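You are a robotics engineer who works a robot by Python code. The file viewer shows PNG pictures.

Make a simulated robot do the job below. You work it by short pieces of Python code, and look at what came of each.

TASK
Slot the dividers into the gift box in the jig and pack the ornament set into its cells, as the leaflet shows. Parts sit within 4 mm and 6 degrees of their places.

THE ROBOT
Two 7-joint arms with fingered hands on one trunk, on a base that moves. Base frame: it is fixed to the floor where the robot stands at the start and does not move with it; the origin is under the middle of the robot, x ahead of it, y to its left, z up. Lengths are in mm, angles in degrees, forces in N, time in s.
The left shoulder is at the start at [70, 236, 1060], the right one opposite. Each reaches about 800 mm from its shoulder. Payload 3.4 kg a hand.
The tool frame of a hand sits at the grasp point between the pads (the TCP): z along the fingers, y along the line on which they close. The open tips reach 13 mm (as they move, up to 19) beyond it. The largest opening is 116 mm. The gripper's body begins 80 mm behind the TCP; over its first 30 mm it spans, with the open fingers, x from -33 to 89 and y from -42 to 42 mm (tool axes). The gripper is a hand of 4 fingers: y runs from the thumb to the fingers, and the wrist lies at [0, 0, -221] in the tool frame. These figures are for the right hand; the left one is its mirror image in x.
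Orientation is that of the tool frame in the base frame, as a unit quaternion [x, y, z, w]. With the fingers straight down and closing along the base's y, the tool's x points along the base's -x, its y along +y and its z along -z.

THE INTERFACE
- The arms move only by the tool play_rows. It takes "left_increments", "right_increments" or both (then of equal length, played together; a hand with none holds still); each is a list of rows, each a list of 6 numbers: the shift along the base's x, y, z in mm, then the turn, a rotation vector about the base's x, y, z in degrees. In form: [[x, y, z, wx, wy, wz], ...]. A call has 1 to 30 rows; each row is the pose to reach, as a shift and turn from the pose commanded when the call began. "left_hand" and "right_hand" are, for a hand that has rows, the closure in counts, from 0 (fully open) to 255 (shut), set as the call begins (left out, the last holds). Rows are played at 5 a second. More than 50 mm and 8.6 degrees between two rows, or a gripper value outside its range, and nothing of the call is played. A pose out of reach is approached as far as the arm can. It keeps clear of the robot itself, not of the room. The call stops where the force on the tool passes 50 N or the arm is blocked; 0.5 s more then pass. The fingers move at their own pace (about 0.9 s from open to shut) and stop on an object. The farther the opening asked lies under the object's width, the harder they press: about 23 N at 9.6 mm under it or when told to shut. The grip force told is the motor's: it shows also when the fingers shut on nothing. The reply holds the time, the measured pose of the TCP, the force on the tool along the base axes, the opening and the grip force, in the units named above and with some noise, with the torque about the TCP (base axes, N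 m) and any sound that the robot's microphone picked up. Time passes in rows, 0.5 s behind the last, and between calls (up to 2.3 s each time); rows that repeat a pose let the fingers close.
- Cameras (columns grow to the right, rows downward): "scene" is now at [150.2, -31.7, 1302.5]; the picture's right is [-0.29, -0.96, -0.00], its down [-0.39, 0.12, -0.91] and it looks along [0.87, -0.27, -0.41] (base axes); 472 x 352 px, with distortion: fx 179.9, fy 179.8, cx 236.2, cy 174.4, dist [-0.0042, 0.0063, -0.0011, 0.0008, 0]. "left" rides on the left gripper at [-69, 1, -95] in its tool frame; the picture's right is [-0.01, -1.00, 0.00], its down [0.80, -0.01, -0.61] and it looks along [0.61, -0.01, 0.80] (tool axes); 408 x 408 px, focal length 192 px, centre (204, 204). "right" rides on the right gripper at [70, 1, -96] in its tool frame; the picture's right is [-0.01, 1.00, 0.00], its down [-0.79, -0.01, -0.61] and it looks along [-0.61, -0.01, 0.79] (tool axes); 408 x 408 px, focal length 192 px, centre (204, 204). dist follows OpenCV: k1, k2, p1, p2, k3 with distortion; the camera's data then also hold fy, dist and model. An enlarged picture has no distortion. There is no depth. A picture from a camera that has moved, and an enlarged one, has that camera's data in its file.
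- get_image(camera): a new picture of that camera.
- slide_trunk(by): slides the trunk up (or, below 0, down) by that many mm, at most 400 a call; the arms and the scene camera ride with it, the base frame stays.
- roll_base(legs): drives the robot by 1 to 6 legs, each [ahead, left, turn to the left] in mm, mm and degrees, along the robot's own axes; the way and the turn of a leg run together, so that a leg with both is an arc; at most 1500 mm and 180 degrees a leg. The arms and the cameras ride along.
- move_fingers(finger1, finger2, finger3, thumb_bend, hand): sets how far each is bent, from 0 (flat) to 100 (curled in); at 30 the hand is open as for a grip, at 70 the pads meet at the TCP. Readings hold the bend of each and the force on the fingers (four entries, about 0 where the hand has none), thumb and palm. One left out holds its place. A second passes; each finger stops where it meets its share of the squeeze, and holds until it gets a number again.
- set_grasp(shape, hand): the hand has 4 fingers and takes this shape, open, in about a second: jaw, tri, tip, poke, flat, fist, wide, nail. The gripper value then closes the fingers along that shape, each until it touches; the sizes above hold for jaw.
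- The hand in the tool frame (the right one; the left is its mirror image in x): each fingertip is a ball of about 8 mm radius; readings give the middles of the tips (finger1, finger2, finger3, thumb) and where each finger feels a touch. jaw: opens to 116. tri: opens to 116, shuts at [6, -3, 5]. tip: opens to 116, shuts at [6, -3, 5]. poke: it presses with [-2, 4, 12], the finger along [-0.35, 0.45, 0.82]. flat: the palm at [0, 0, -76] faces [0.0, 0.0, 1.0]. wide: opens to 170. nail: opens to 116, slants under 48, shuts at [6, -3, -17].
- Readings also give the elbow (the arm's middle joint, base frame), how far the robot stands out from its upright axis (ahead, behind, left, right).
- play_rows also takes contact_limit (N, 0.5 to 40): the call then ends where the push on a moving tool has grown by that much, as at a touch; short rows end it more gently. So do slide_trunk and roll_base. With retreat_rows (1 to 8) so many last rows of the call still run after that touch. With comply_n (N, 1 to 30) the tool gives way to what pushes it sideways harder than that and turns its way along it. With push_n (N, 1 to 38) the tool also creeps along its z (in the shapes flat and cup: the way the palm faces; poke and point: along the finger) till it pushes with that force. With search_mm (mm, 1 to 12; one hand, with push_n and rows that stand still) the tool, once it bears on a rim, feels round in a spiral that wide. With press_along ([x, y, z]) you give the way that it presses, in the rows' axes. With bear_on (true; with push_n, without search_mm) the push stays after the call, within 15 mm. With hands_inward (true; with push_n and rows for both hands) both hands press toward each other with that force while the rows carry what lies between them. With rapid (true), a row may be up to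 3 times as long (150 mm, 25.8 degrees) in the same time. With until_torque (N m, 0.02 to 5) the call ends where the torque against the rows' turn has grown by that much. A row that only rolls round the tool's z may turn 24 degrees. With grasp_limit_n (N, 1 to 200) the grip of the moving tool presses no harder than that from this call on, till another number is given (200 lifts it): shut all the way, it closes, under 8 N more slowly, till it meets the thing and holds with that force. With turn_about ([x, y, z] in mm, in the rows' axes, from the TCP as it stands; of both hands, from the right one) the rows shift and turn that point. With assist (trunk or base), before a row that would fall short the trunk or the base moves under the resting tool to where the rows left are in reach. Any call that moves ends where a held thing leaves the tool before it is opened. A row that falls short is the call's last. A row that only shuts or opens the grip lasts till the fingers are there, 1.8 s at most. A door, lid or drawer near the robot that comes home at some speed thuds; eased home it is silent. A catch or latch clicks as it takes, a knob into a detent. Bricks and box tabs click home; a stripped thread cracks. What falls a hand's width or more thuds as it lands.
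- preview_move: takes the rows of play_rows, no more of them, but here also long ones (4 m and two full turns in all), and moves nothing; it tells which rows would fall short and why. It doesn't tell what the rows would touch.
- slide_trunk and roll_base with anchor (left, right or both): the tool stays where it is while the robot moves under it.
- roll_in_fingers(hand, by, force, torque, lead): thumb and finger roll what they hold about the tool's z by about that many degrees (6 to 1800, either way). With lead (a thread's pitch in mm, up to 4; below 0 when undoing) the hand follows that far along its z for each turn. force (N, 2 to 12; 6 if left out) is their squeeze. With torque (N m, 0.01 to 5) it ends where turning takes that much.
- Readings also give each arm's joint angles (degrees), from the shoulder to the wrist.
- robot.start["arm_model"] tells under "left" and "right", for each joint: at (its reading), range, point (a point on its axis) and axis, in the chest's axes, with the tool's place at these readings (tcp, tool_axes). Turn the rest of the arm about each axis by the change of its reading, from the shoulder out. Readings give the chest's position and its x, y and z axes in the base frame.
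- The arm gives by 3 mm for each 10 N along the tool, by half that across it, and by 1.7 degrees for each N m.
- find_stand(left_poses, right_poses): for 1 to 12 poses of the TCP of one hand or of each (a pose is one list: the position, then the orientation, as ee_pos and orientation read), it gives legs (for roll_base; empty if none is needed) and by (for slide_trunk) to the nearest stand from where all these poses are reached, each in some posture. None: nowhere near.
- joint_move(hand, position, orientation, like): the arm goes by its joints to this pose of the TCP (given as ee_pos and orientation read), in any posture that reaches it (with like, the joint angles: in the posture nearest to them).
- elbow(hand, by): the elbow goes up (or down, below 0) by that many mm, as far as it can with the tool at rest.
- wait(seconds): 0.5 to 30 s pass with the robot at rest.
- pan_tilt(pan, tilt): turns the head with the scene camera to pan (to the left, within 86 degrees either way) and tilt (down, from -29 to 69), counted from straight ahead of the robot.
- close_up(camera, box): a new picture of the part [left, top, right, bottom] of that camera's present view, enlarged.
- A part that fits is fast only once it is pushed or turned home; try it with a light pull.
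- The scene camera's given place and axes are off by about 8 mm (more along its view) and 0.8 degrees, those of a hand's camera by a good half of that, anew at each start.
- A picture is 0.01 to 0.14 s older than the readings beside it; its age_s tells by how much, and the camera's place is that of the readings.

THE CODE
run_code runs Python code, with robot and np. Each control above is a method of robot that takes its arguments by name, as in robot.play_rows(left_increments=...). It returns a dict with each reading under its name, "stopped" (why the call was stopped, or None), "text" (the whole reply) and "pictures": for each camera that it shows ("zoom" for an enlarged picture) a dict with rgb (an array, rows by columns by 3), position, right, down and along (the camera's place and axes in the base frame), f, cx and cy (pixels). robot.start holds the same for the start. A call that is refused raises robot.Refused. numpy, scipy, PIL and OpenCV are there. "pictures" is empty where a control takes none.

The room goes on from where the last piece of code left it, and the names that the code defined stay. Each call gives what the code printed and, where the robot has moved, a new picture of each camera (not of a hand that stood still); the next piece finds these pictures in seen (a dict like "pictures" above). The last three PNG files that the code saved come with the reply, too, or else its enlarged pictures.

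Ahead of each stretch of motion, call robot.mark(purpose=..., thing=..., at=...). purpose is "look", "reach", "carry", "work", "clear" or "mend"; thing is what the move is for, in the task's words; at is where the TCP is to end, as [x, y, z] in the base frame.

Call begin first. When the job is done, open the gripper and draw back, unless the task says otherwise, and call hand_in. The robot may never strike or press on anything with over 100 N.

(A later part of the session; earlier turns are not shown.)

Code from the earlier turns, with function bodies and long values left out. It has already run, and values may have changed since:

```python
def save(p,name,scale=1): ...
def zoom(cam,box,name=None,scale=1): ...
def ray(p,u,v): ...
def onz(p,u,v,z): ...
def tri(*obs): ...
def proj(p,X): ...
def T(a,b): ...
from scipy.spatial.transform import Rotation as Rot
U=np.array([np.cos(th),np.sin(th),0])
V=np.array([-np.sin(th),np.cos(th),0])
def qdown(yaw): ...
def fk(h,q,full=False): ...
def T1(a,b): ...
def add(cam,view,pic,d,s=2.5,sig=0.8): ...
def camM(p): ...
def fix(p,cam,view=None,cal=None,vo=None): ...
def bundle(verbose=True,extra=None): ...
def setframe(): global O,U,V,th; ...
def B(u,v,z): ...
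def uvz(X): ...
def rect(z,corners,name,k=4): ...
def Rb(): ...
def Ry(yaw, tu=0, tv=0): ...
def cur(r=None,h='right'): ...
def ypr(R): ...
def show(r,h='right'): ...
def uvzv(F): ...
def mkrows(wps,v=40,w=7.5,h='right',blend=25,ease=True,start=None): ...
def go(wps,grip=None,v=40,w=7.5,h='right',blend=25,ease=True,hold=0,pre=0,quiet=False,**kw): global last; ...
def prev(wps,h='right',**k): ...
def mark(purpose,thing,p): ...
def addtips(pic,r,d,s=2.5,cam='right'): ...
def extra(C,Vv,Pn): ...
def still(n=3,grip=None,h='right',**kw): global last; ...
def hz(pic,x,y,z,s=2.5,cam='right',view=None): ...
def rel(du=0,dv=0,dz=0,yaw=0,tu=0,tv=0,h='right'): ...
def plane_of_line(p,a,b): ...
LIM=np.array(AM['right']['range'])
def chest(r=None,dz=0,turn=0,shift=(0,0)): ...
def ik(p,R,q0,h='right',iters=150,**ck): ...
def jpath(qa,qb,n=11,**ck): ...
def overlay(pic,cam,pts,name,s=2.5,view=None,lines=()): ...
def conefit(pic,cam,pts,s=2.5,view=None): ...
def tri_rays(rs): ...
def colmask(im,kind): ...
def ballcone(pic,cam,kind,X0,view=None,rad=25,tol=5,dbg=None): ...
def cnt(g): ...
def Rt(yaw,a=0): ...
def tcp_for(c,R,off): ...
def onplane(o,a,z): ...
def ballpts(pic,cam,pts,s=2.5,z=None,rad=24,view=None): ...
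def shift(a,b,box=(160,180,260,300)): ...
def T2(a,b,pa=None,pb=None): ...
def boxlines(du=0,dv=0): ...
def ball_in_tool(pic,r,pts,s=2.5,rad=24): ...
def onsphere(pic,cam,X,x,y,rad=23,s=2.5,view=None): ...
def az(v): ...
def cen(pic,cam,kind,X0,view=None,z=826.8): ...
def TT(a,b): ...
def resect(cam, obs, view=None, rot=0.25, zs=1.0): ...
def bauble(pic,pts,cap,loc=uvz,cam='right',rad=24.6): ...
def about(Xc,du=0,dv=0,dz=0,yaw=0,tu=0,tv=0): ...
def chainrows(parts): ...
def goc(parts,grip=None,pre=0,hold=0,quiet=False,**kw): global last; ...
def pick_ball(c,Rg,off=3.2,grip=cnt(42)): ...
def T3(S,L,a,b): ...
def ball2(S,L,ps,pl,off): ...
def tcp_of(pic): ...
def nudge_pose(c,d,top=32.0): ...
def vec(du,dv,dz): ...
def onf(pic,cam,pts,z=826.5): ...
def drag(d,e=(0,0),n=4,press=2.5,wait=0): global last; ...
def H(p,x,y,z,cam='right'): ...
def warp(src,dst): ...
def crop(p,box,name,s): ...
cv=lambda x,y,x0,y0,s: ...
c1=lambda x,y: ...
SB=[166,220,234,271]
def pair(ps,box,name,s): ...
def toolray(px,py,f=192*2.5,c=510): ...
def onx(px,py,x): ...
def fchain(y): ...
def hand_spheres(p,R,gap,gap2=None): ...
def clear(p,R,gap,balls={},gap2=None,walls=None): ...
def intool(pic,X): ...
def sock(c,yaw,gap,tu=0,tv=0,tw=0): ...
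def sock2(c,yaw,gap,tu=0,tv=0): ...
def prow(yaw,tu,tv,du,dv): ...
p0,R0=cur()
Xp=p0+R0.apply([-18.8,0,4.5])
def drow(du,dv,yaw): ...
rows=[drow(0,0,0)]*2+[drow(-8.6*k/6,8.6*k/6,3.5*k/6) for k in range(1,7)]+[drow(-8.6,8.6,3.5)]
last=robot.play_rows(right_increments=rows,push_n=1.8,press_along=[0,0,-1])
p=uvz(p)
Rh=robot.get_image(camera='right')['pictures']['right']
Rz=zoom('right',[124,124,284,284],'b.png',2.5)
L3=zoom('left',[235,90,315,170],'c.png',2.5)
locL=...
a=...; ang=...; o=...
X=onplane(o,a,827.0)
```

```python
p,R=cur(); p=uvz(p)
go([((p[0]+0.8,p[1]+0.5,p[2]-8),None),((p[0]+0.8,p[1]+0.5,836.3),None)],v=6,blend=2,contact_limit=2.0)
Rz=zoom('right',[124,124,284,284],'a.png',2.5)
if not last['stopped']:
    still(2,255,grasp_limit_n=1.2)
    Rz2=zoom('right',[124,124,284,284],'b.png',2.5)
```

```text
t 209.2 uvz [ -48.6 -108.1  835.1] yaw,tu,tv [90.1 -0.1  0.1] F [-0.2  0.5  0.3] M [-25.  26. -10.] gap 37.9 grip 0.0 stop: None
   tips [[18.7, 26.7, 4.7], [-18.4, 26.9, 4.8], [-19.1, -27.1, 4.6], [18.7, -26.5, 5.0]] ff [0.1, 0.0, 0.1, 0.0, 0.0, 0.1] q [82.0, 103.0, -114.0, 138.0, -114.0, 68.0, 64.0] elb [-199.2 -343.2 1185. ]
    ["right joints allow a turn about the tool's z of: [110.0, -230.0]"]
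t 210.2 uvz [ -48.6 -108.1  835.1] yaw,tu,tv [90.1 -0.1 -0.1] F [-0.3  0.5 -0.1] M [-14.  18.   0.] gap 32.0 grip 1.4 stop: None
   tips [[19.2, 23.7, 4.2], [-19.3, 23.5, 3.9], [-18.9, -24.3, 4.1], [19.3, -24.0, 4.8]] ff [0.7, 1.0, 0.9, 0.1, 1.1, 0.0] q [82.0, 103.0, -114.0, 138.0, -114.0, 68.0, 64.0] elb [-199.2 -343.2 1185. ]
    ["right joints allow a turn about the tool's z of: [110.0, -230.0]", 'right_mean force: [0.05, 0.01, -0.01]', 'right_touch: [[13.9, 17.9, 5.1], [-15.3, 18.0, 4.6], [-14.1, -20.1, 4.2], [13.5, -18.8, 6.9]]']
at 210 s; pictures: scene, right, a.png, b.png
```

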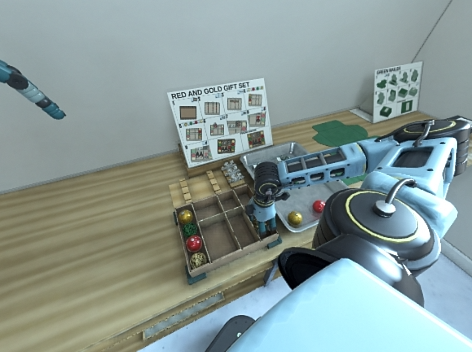

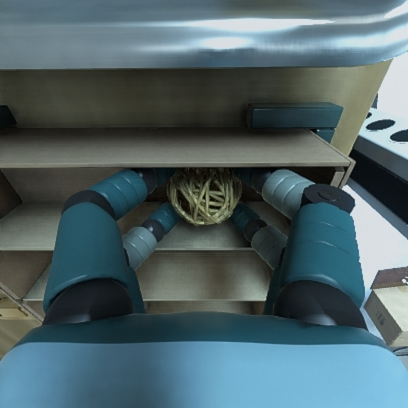

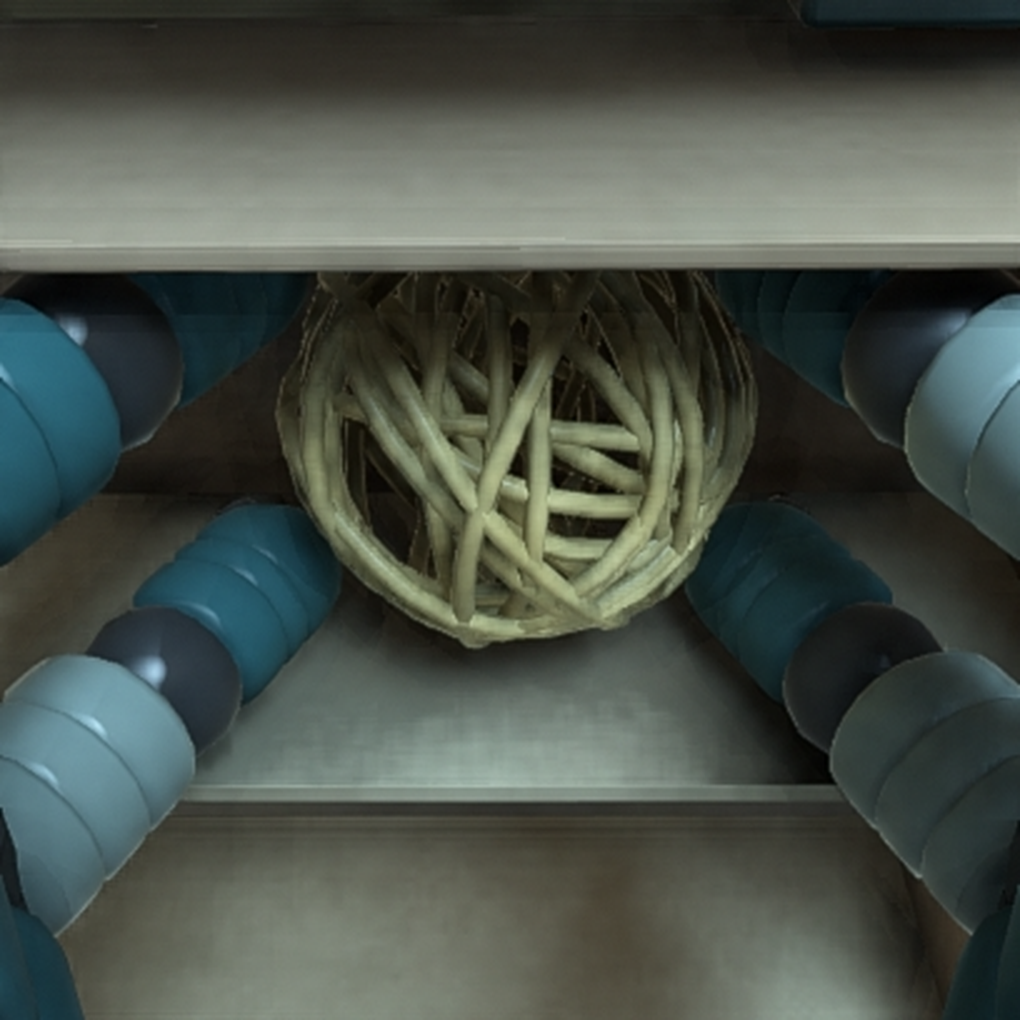

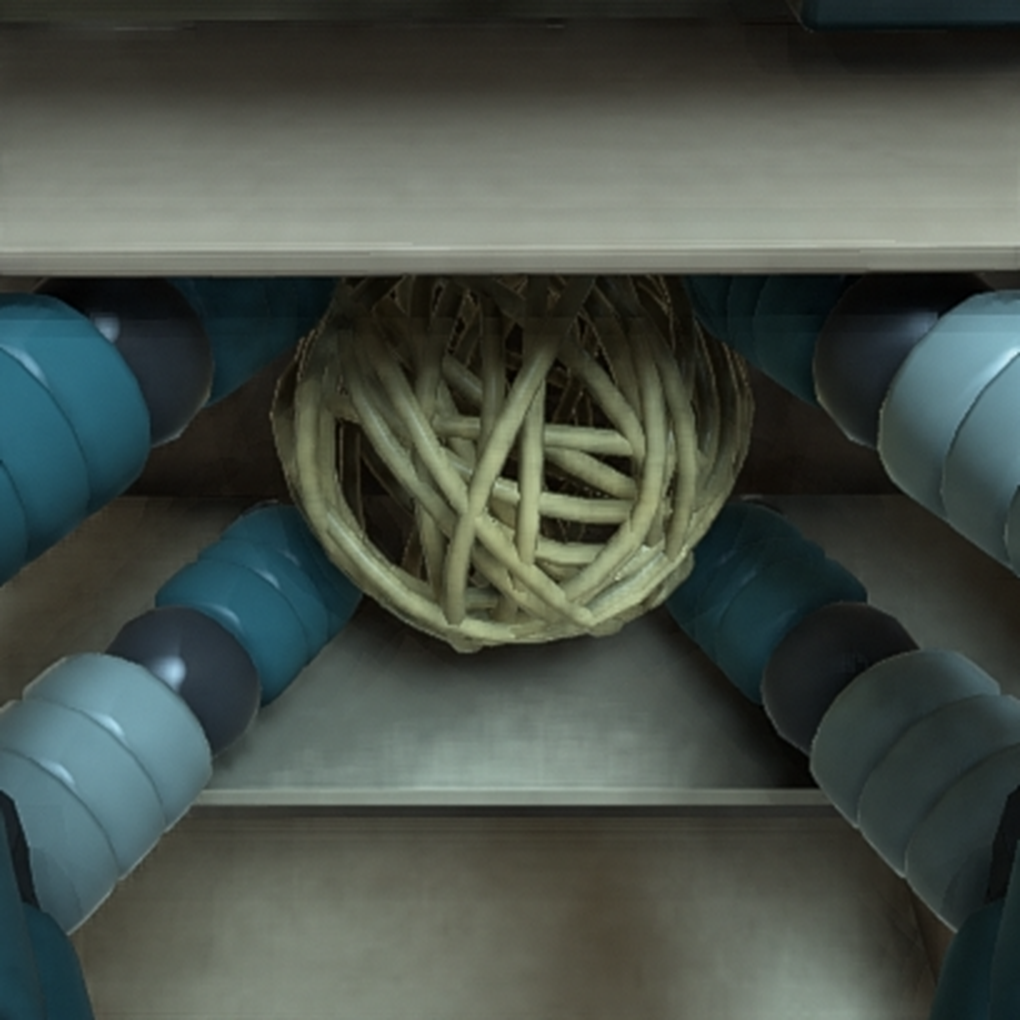

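```python
p,R=cur(); p=uvz(p)
mark('carry','straw ball for the right column',(79,-110,871))
go([((p[0],p[1],868),None),((p[0]+18,-109.5,879),None),((66,-110,879),None),((78.8,-110,871.5),None)],v=25,blend=6)
Rh=robot.get_image(camera='right')['pictures']['right']; save(Rh,'a.png',2.5)
Rz=zoom('right',[124,124,284,284],'b.png',2.5)
c=proj(seen['scene'],B(80,-110,850)); print(c); SB3=[int(c[0]-34),int(c[1]-28),int(c[0]+34),int(c[1]+23)]
Se=zoom('scene',SB3,'c.png',2.5)
```

```text
t 212.3 uvz [  77.9 -109.1  871.9] yaw,tu,tv [90.1 -0.1  0.2] F [0.2 0.5 0.2] M [ 10.   2. -10.] gap 31.7 grip 0.8 stop: None
   tips [[18.7, 23.3, 4.5], [-19.3, 23.5, 3.9], [-19.1, -24.3, 5.5], [19.0, -22.7, 5.1]] ff [0.6, 1.1, 0.9, 0.0, 1.0, 0.0] q [85.0, 88.0, -102.0, 113.0, -97.0, 74.0, 50.0] elb [-134.8 -314.8 1182.3]
    ["right joints allow a turn about the tool's z of: [120.0, -220.0]", 'right_touch: [[14.2, 18.4, 6.0], [-14.4, 19.4, 4.6], [-14.7, -18.2, 5.7], [14.1, -18.5, 6.1]]']
[243.1 190.2]
at 212 s; pictures: scene, right, a.png, b.png, c.png
```

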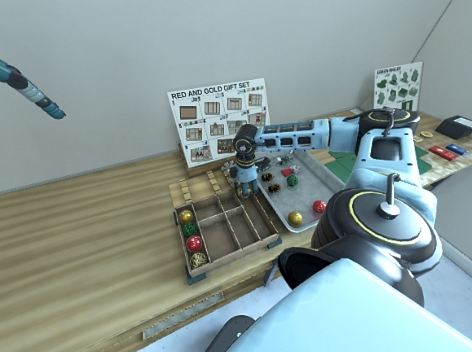

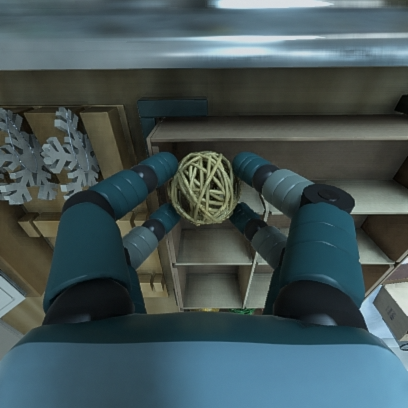

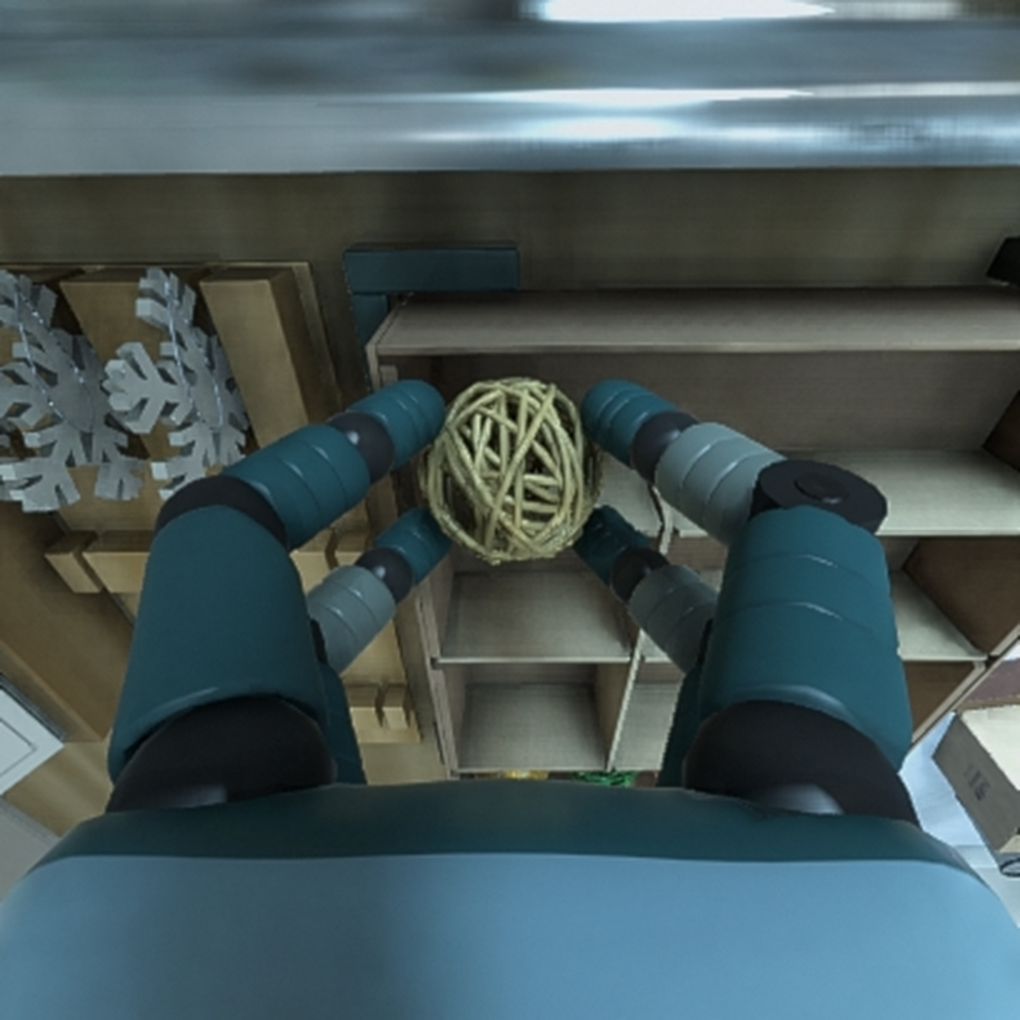

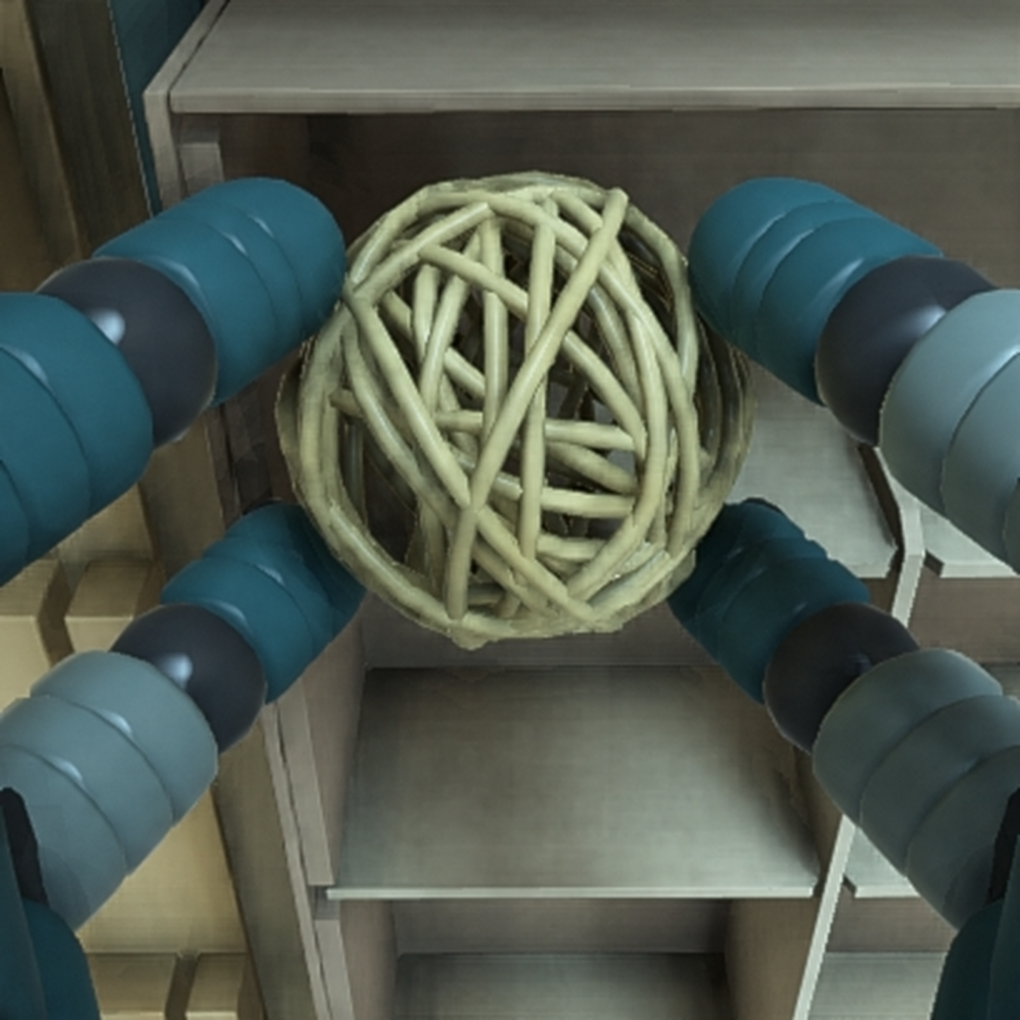

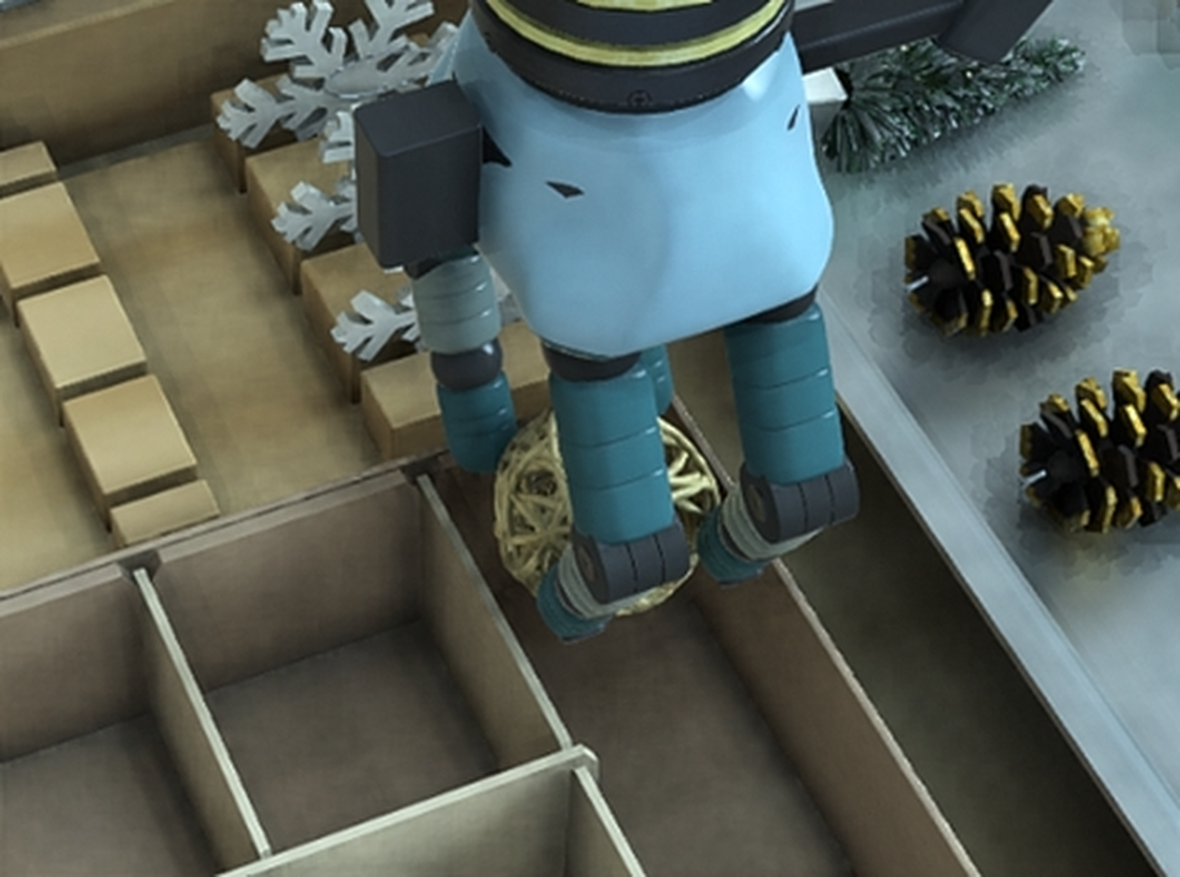

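```python
o,a,ang=conefit(Rz,'right',[(276,410),(298,345),(350,250),(420,190),(520,172),(610,185),(685,245),(750,365),(753,430),(722,515),(690,575),(610,628),(520,640),(440,635),(360,580),(295,490)])
X=o+a*24.0/np.sin(ang); print('ball',np.round(uvz(X),1),intool(Rz,X),'tcp',uvz(tcp_of(Rz)[0]))
print('wall inner',H(Rz,200,113,855.2),H(Rz,1010,108,855.2),'d3',H(Rz,945,565,853.8),H(Rz,880,568,853.8),'d2',H(Rz,570,892,853.8),'liner',H(Rz,219,145,854.2),H(Rz,331,882,854.2),'cross',H(Rz,905,590,853.8),H(Rz,828,900,853.8))
o,a,ang=conefit(Se,'scene',[(493,500),(503,450),(545,412),(497,545),(520,585),(640,614),(680,585),(718,490),(700,450),(668,418)])
X=onplane(o,a,863); print('scene ball',np.round(uvz(X),1),np.linalg.norm(X-o)*np.sin(ang),'d3',H(Se,423,480,853.8,'scene'),H(Se,563,738,853.8,'scene'),'cross',H(Se,400,815,853.8,'scene'),'wall',H(Se,965,860,855.2,'scene'),'liner',H(Se,300,513,854.2,'scene'))
```

```text
ball [  78.5 -111.   863.4] [2.2 0.3 9.8] tcp [  78.8 -108.9  873.1]
wall inner [ 108.6 -139.6  855.2] [  31.8 -139.6  855.2] d3 [ 25.6 -82.2 853.8] [ 33.5 -81.7 853.8] d2 [ 70.5 -15.6 853.8] liner [ 107.5 -136.1  854.2] [107.7 -18.8 854.2] cross [ 29.8 -78.1 853.8] [ 29.7 -13.5 853.8]
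scene ball [  76.6 -108.3  863. ] 24.340011536937208 d3 [105.8 -78.2 853.8] [ 31.  -78.3 853.8] cross [ 27.  -40.2 853.8] wall [ -28.1 -139.6  855.2] liner [107.6 -49.5 854.2]
at 212 s; pictures: none, as the robot has not moved
```

```python
go([(rel(du=2.2,dv=-0.2,dz=-2.5)[0],None)],hold=1,quiet=True)
mark('clear','straw ball for the right column',(80,-110,870))
still(2,cnt(44))
Rz=zoom('right',[124,104,284,264],'a.png',2.5)
Se=zoom('scene',SB3,'b.png',2.5)
```

```text
t 214.7 uvz [  79.  -108.5  869.1] yaw,tu,tv [90.1 -0.1 -0.1] F [-0.9 -0.4  1. ] M [ 33. -14.  10.] gap 43.9 grip 0.1 stop: None
   tips [[19.2, 29.9, 5.0], [-18.7, 30.1, 4.1], [-18.9, -29.2, 4.4], [19.0, -30.2, 5.3]] ff [0.0, 0.0, 0.7, 0.0, 0.9, 0.1] q [85.0, 88.0, -103.0, 113.0, -97.0, 74.0, 50.0] elb [-132.3 -313.4 1179.4]
    ["right joints allow a turn about the tool's z of: [120.0, -220.0]", 'right_mean force: [-1.0, 0.37, 0.24]', 'right_touch: [-, -, [-22.5, -31.8, 13.4], [14.7, -33.0, 13.0]]']
at 215 s; pictures: scene, right, a.png, b.png
```

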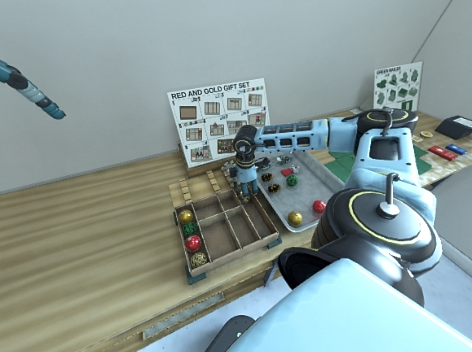

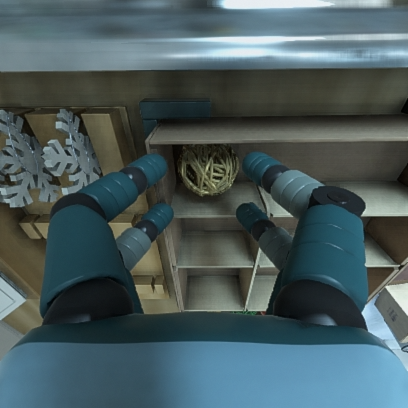

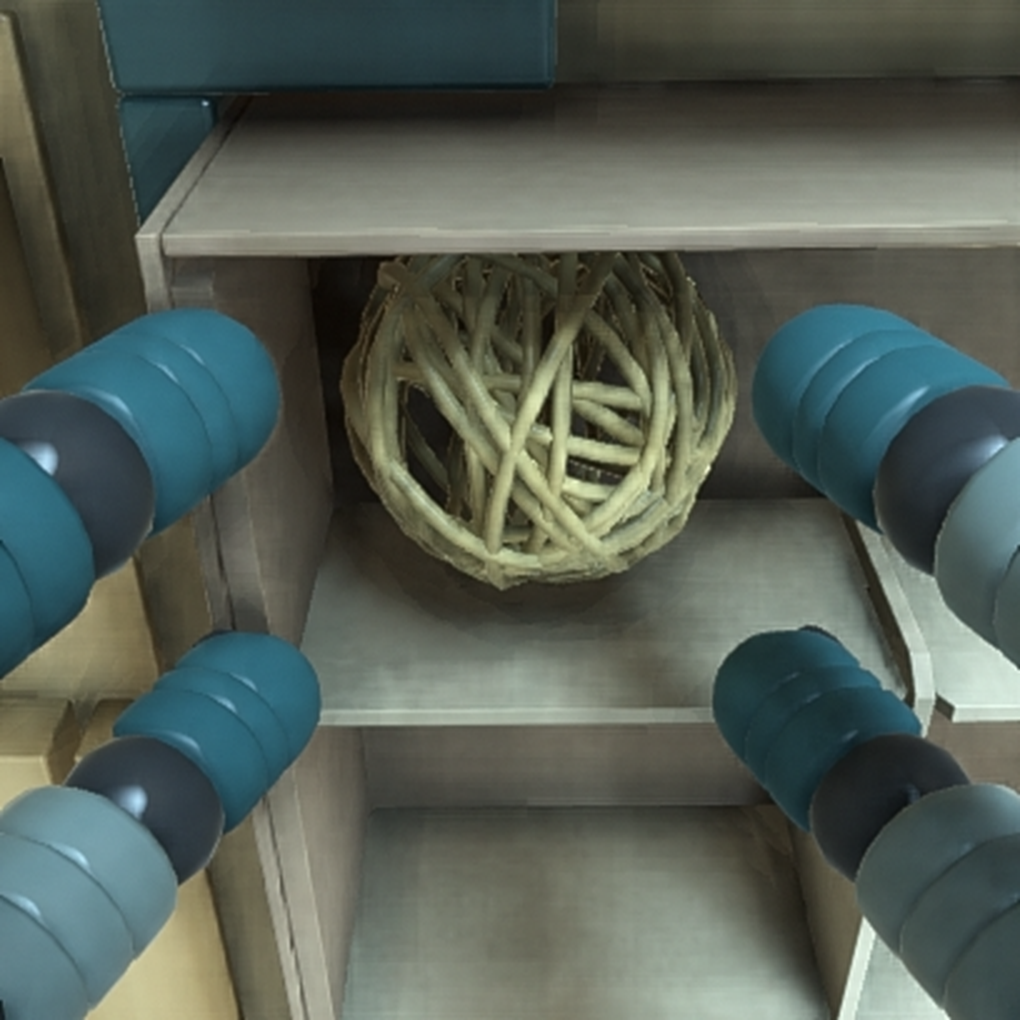

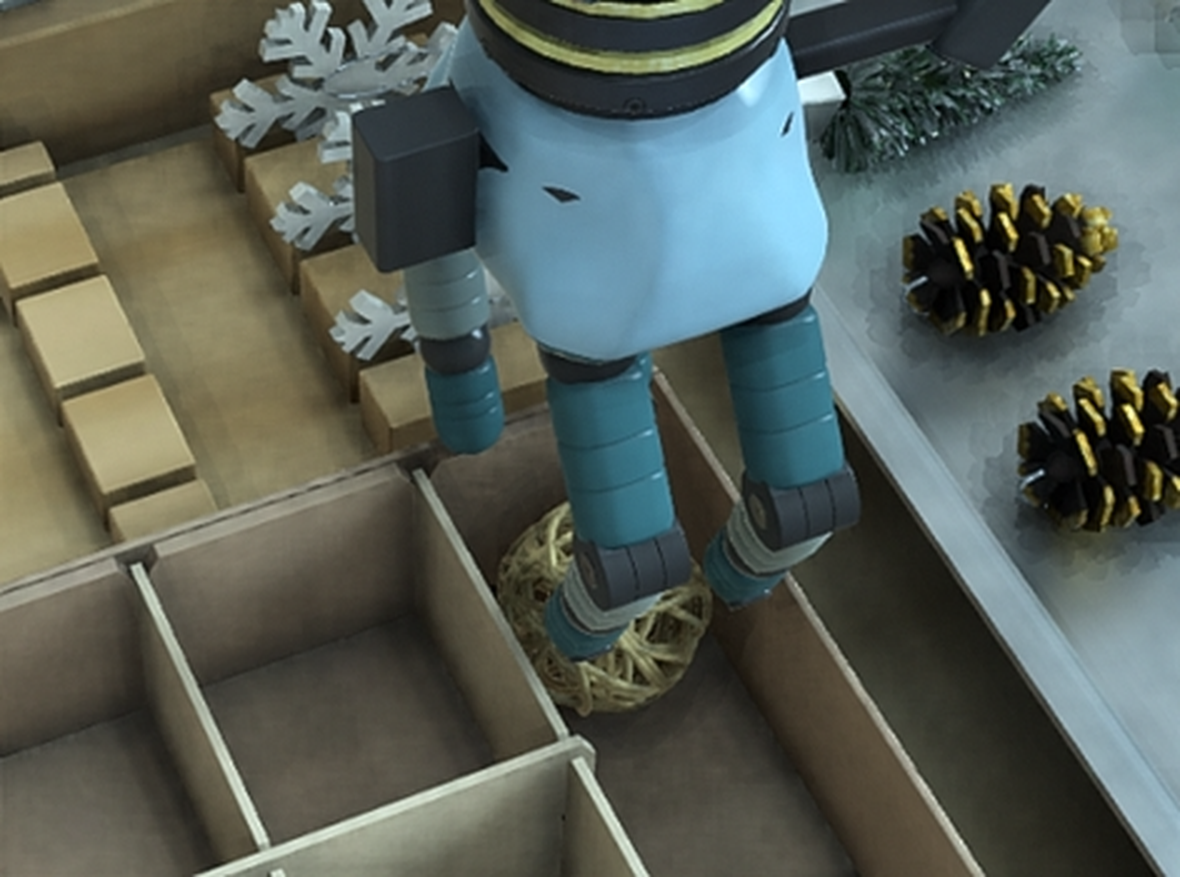

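```python
o,a,ang=conefit(Rz,'right',[(342,385),(358,330),(385,265),(355,460),(410,540),(480,578),(560,582),(625,570),(685,525),(730,440),(737,365),(712,310),(685,258)])
X=onplane(o,a,826.8); print('ball',np.round(uvz(X),1),np.linalg.norm(X-o)*np.sin(ang),np.round(uvz(o+a*24/np.sin(ang)),1),'tcp',uvz(tcp_of(Rz)[0]))
print('wall inner',H(Rz,200,256,855.2),H(Rz,1010,246,855.2),'d3',H(Rz,400,711,853.8),H(Rz,1000,707,853.8),'liner',H(Rz,212,290,854.2),H(Rz,333,1010,854.2),'floor corner',H(Rz,333,502,803.3),'cross',H(Rz,925,700,853.8),H(Rz,848,1010,853.8))
```

```text
ball [  77.9 -110.7  826.8] 24.148027154970293 [  77.9 -111.1  827.7] tcp [  80.8 -108.5  869.9]
wall inner [ 110.1 -138.9  855.2] [  34.9 -139.5  855.2] d3 [ 95.  -81.9 853.8] [ 22.  -82.4 853.8] liner [ 109.7 -135.2  854.2] [108.6 -23.  854.2] floor corner [109.3 -81.4 803.3] cross [ 31.3 -83.5 853.8] [ 30.9 -22.6 853.8]
at 215 s; pictures: none, as the robot has not moved
```

```python
p,R=cur(); p=(uvz(p)+uvz(tcp_of(Rz)[0]))/2
mark('mend','straw ball, right column',(82,-107.5,856))
print(clear(*sock2([76,-110.6,826.8],80,3),3),clear(*sock2([80.5,-110.6,826.8],100,3),3))
go([((p[0]-2,p[1]+0.5,p[2]+3),None),((p[0]-2.7,p[1]+1.0,864),Ry(83)),((p[0]-2.7,p[1]+1.0,857.5),Ry(80))],grip=cnt(3),v=5,w=5,blend=2,grasp_limit_n=10,quiet=True)
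still(3,push_n=2.2,press_along=[0,0,-1])
Rz=zoom('right',[124,104,284,264],'a.png',2.5)
Se=zoom('scene',SB3,'b.png',2.5)
```

```text
{'rightwall': -0.5, 'd3': -0.2, 'backliner': 3.1, 'backwall': 5.6} {'rightwall': -0.5, 'backliner': -0.2, 'd3': -0.2, 'backwall': 1.9}
t 218.4 uvz [  79.1 -108.9  858.9] yaw,tu,tv [80.1  0.1  0.2] F [-0.9 -0.9  6.1] M [ 10.  53. -10.] gap 2.7 grip 0.1 stop: None
   tips [[18.9, 7.7, 3.8], [-18.3, 8.9, 3.4], [-19.4, -9.1, 5.0], [18.7, -9.7, 4.3]] ff [4.1, 3.8, 0.0, 0.0, 0.1, 0.0] q [83.0, 87.0, -103.0, 112.0, -98.0, 72.0, 60.0] elb [-131.  -313.2 1175.7]
    ["right joints allow a turn about the tool's z of: [110.0, -230.0]", 'right_mean force: [-0.11, -0.3, 3.52]', 'right_touch: [[14.2, 9.5, 13.3], [-14.1, 9.6, 14.0], -, -]']
at 218 s; pictures: scene, right, a.png, b.png
```

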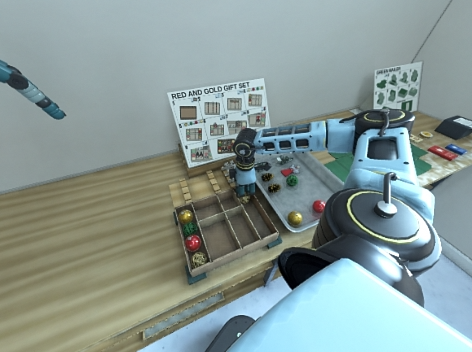

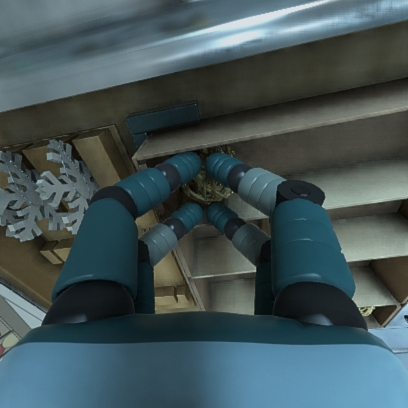

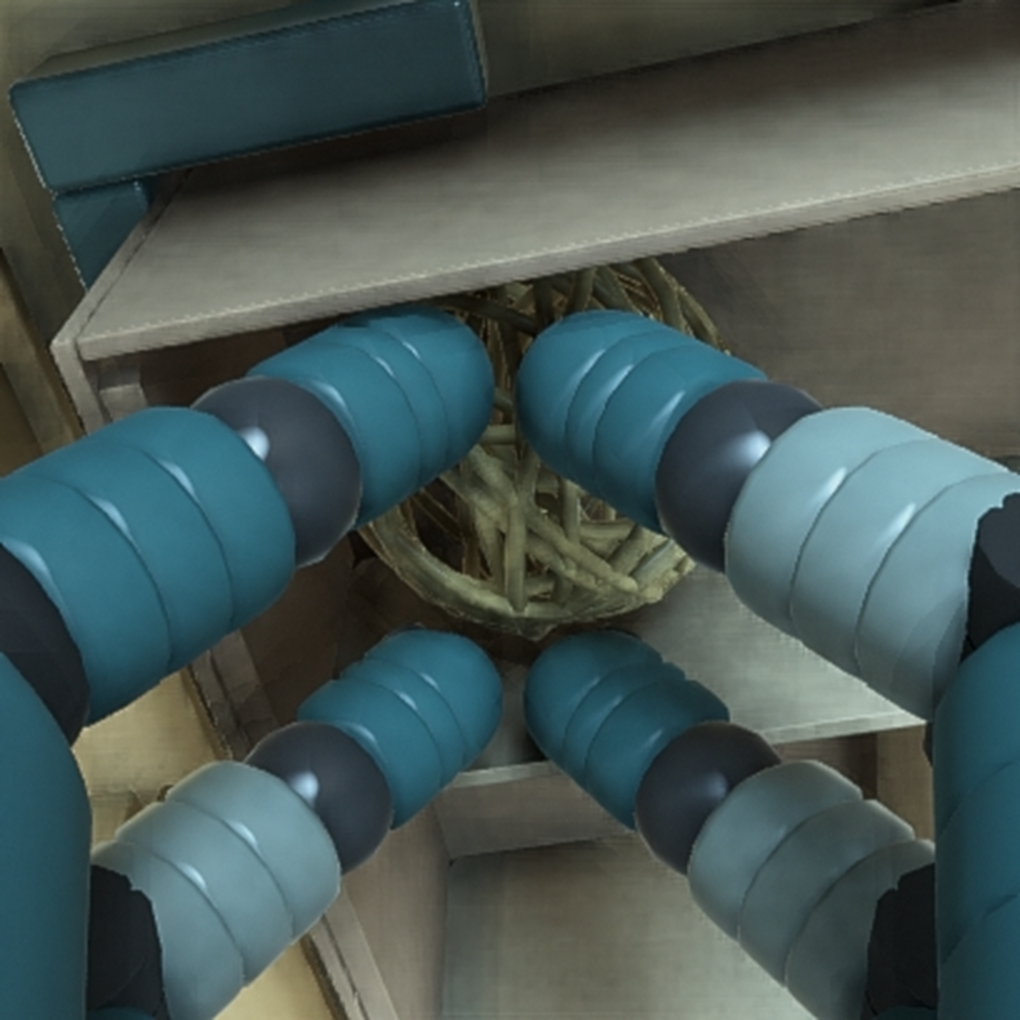

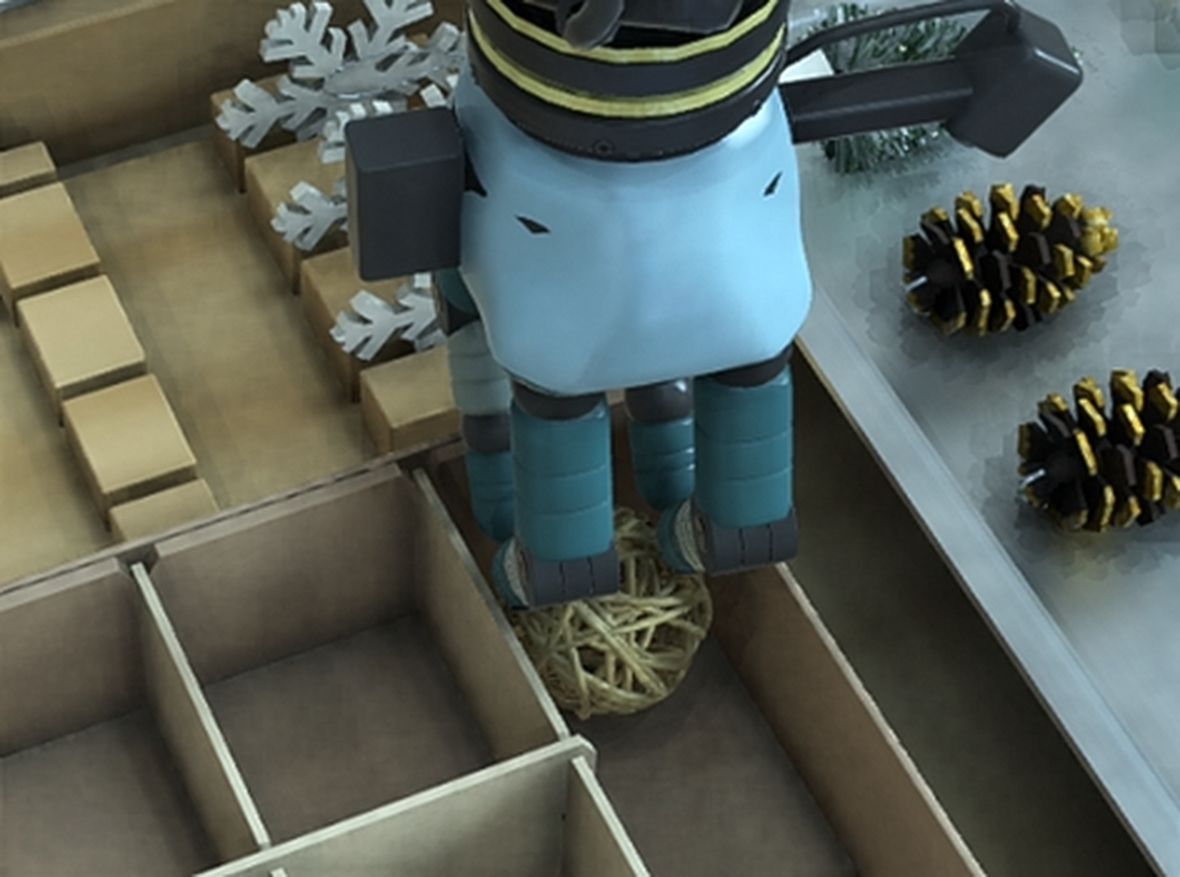

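```python
p0,R0=cur(); off=np.array([0,2.5,32.]); Xc=p0+R0.apply(off)
def prow(yaw,tu,tv,du,dv):
    R=Ry(yaw,tu,tv); P=Xc+U*du+V*dv-R.apply(off); d=P-p0; d[2]=0
    return [float(x) for x in np.concatenate([d,np.degrees((R*R0.inv()).as_rotvec())])]
yaws=[83,90,97,101,101,96,89,82,79,79,84,91,98,98]
prog=np.cumsum(np.abs(np.diff([80]+yaws))); prog=prog/prog[-1]
last=robot.play_rows(right_increments=[prow(y_,0,0,4.5*f_,0.3*f_) for y_,f_ in zip(yaws,prog)],push_n=2.2,press_along=[0,0,-1]); show(last)
Rz2=zoom('right',[124,104,284,264],'a.png',2.5)
Se2=zoom('scene',SB3); pair([Se,Se2],(150,170,330,320),'b.png',4)
```

```text
t 221.8 uvz [  83.8 -107.4  857.2] yaw,tu,tv [97.9  0.  -0.2] F [ 0.6 -1.2 -0.4] M [ 8. 12.  0.] gap 2.8 grip 0.1 stop: None
   tips [[19.3, 10.0, 4.9], [-18.8, 9.5, 5.1], [-19.4, -9.1, 5.0], [18.7, -9.7, 4.3]] ff [0.3, 0.1, 0.0, 0.1, 0.0, 0.1] q [80.0, 87.0, -100.0, 111.0, -98.0, 72.0, 42.0] elb [-127.2 -311.1 1176. ]
    ["right joints allow a turn about the tool's z of: [130.0, -210.0]"]
at 222 s; pictures: scene, right, a.png, b.png
```

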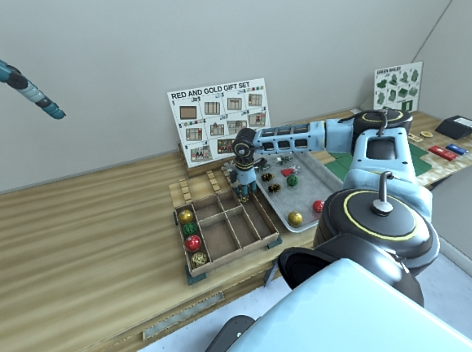

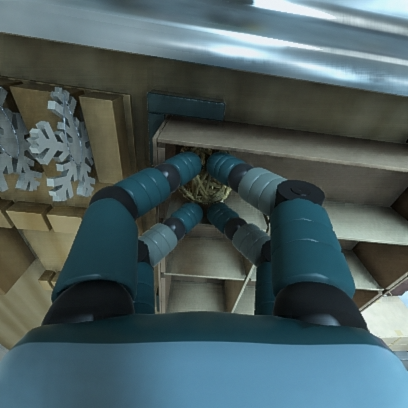

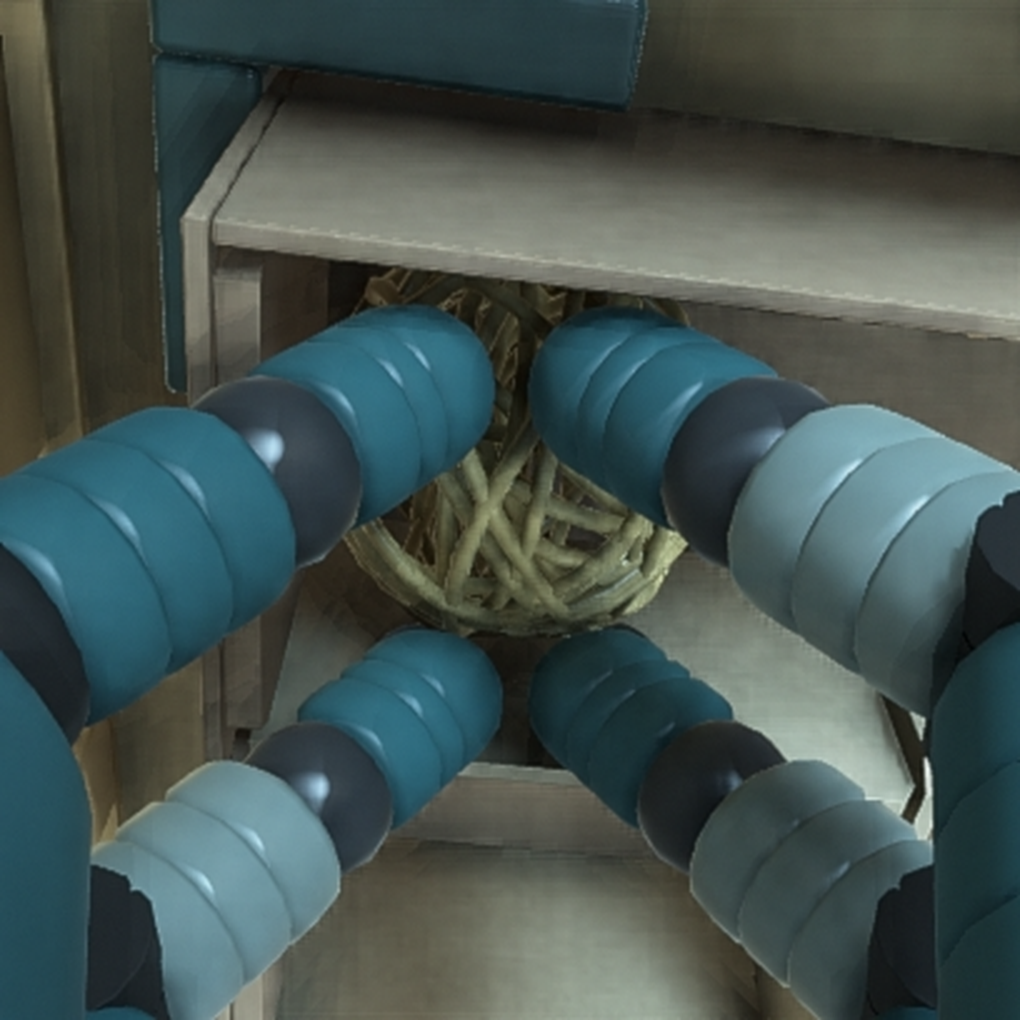

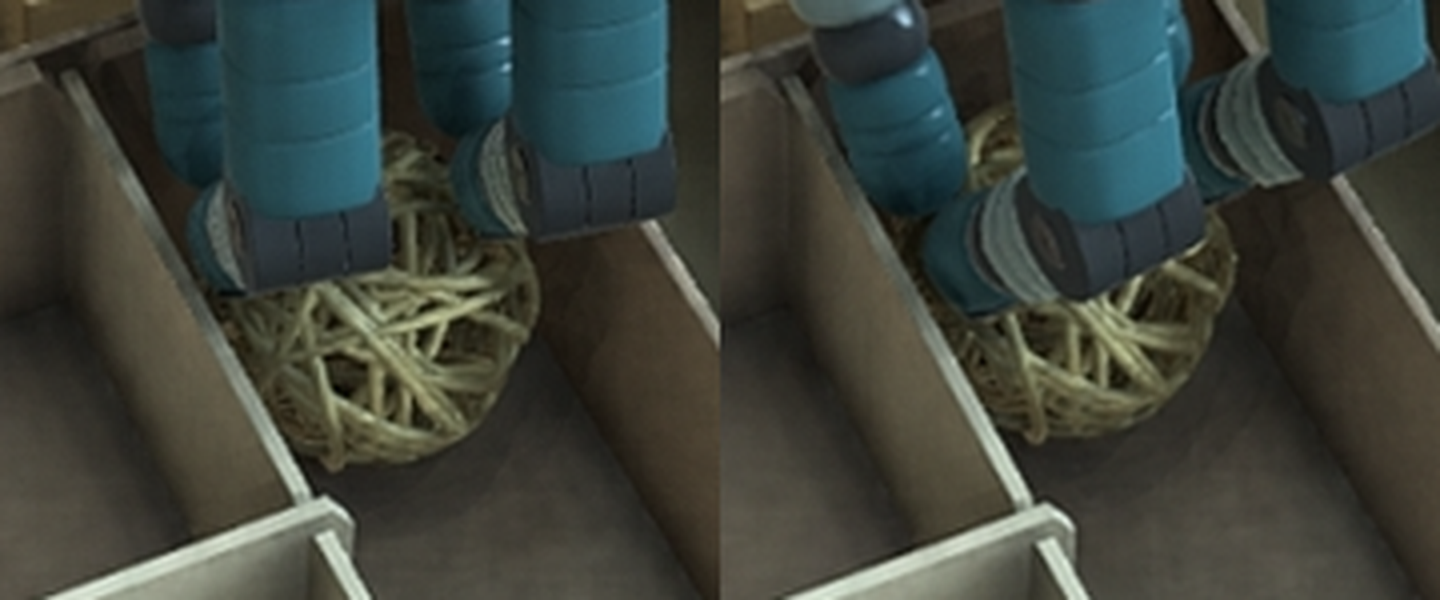

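```python
o,a,ang=conefit(Rz2,'right',[(345,540),(375,582),(420,620),(500,636),(570,633),(630,615),(665,580),(688,545),(368,290),(400,270),(680,310)])
X=onplane(o,a,826.8); print('ball',np.round(uvz(X),1),np.linalg.norm(X-o)*np.sin(ang),intool(Rz2,X),'tcp',uvz(tcp_of(Rz2)[0]))
print('wall inner',H(Rz2,230,248,855.2),H(Rz2,1010,337,855.2),'d3',H(Rz2,480,763,853.8),'liner',H(Rz2,262,275,854.2),H(Rz2,262,720,854.2))
q0=np.array(last['right_joint angles']); print(LIM)
for nm,pp,yaws in (('red',(-73.7,-349,830),(130,-50)),('green',(75,-336,830),(90,180,225,270)),('gold',(-77.5,-234.5,830),(90,270)),('redplace',(26.8,-110.8,835),(90,270)),('greenplace',(-26.8,-110.8,842),(90,270)),('goldplace',(-80.3,-110.8,872),(1,181))):
    for y_ in yaws:
        qq=q0.copy(); qq[6]=q0[6]-(y_-98)
        q,err,m,el=ik(pp,Ry(y_),np.clip(qq,LIM[:,0],LIM[:,1])); print(nm,y_,np.round(q),round(err,1),round(m,1))
```

```text
ball [  83.3 -108.8  826.8] 23.75201803301638 [ 2.   0.4 31.7] tcp [  83.3 -106.9  858.5]
wall inner [ 111.5 -138.5  855.2] [  44.2 -139.5  855.2] d3 [ 84.  -81.8 853.8] liner [ 109.  -136.1  854.2] [108.6 -85.4 854.2]
[[ -66.  170.]
 [ -23.  147.]
 [-147.  147.]
 [   2.  144.]
 [-164.  164.]
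 [-115.  115.]
 [-172.  172.]]
red 130 [  50.  127. -101.  114.  -83.   42.  -34.] 0.0 19.8
red -50 [  49.  127. -100.  114.  -82.   41.  146.] 0.0 20.0
green 90 [ 68. 103. -98.  88. -83.  61.   8.] 0.0 44.0
green 180 [ 68. 103. -98.  88. -83.  61. -82.] 0.0 44.0
green 225 [  68.  103.  -98.   88.  -83.   61. -127.] 0.0 44.0
green 270 [  75.  103. -103.   88.  -85.   62. -172.] 0.5 0.0
gold 90 [  53.  123.  -98.  133. -103.   48.   38.] 0.0 11.2
gold 270 [  48.  123.  -95.  133. -103.   45. -142.] 0.0 11.2
redplace 90 [  69.   93.  -95.  122. -104.   67.   56.] 0.0 22.1
redplace 270 [  69.   93.  -95.  122. -104.   67. -124.] 0.0 22.1
greenplace 90 [  66.  100.  -95.  134. -108.   66.   62.] 0.0 10.0
greenplace 270 [  66.  100.  -95.  134. -108.   66. -118.] 0.0 10.0
goldplace 1 [  72.  111. -100.  144. -110.   70.  153.] 41.2 0.0
goldplace 181 [  65.  111.  -94.  144. -109.   68.  -27.] 41.6 0.0
at 222 s; pictures: none, as the robot has not moved
```

```python
p,R=cur(); p=uvz(p)
mark('reach','red bauble for the right column',(-73.7,-349,831))
goc([([((p[0],p[1],p[2]+16),None)],dict(v=12,ease=True))],quiet=True)
go([((60,-140,905),Ry(104)),((-66,-335,895),Ry(128)),((-73.7,-349,868),Ry(130))],grip=cnt(42),v=42,blend=15)
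Rz=zoom('right',[124,104,284,264],'a.png',2.5)
Se=zoom('scene',SB3,'b.png',2.5)
L3=zoom('left',[235,90,315,170],'c.png',2.5)
```

```text
t 225.6 uvz [ -75.  -349.7  869.1] yaw,tu,tv [130.2   0.3   0.1] F [ 0.   0.  -0.6] M [12. -8. 10.] gap 41.6 grip 0.1 stop: None
   tips [[18.9, 29.1, 5.9], [-19.2, 28.2, 5.5], [-18.1, -28.6, 5.3], [18.7, -28.9, 5.6]] ff [0.1, 0.0, 0.1, 0.1, 0.0, 0.0] q [80.0, 137.0, -106.0, 117.0, -94.0, 67.0, -36.0] elb [-354.  -345.9 1214.8]
    ["right joints allow a turn about the tool's z of: [210.0, -130.0]"]
at 226 s; pictures: scene, right, a.png, b.png, c.png
```

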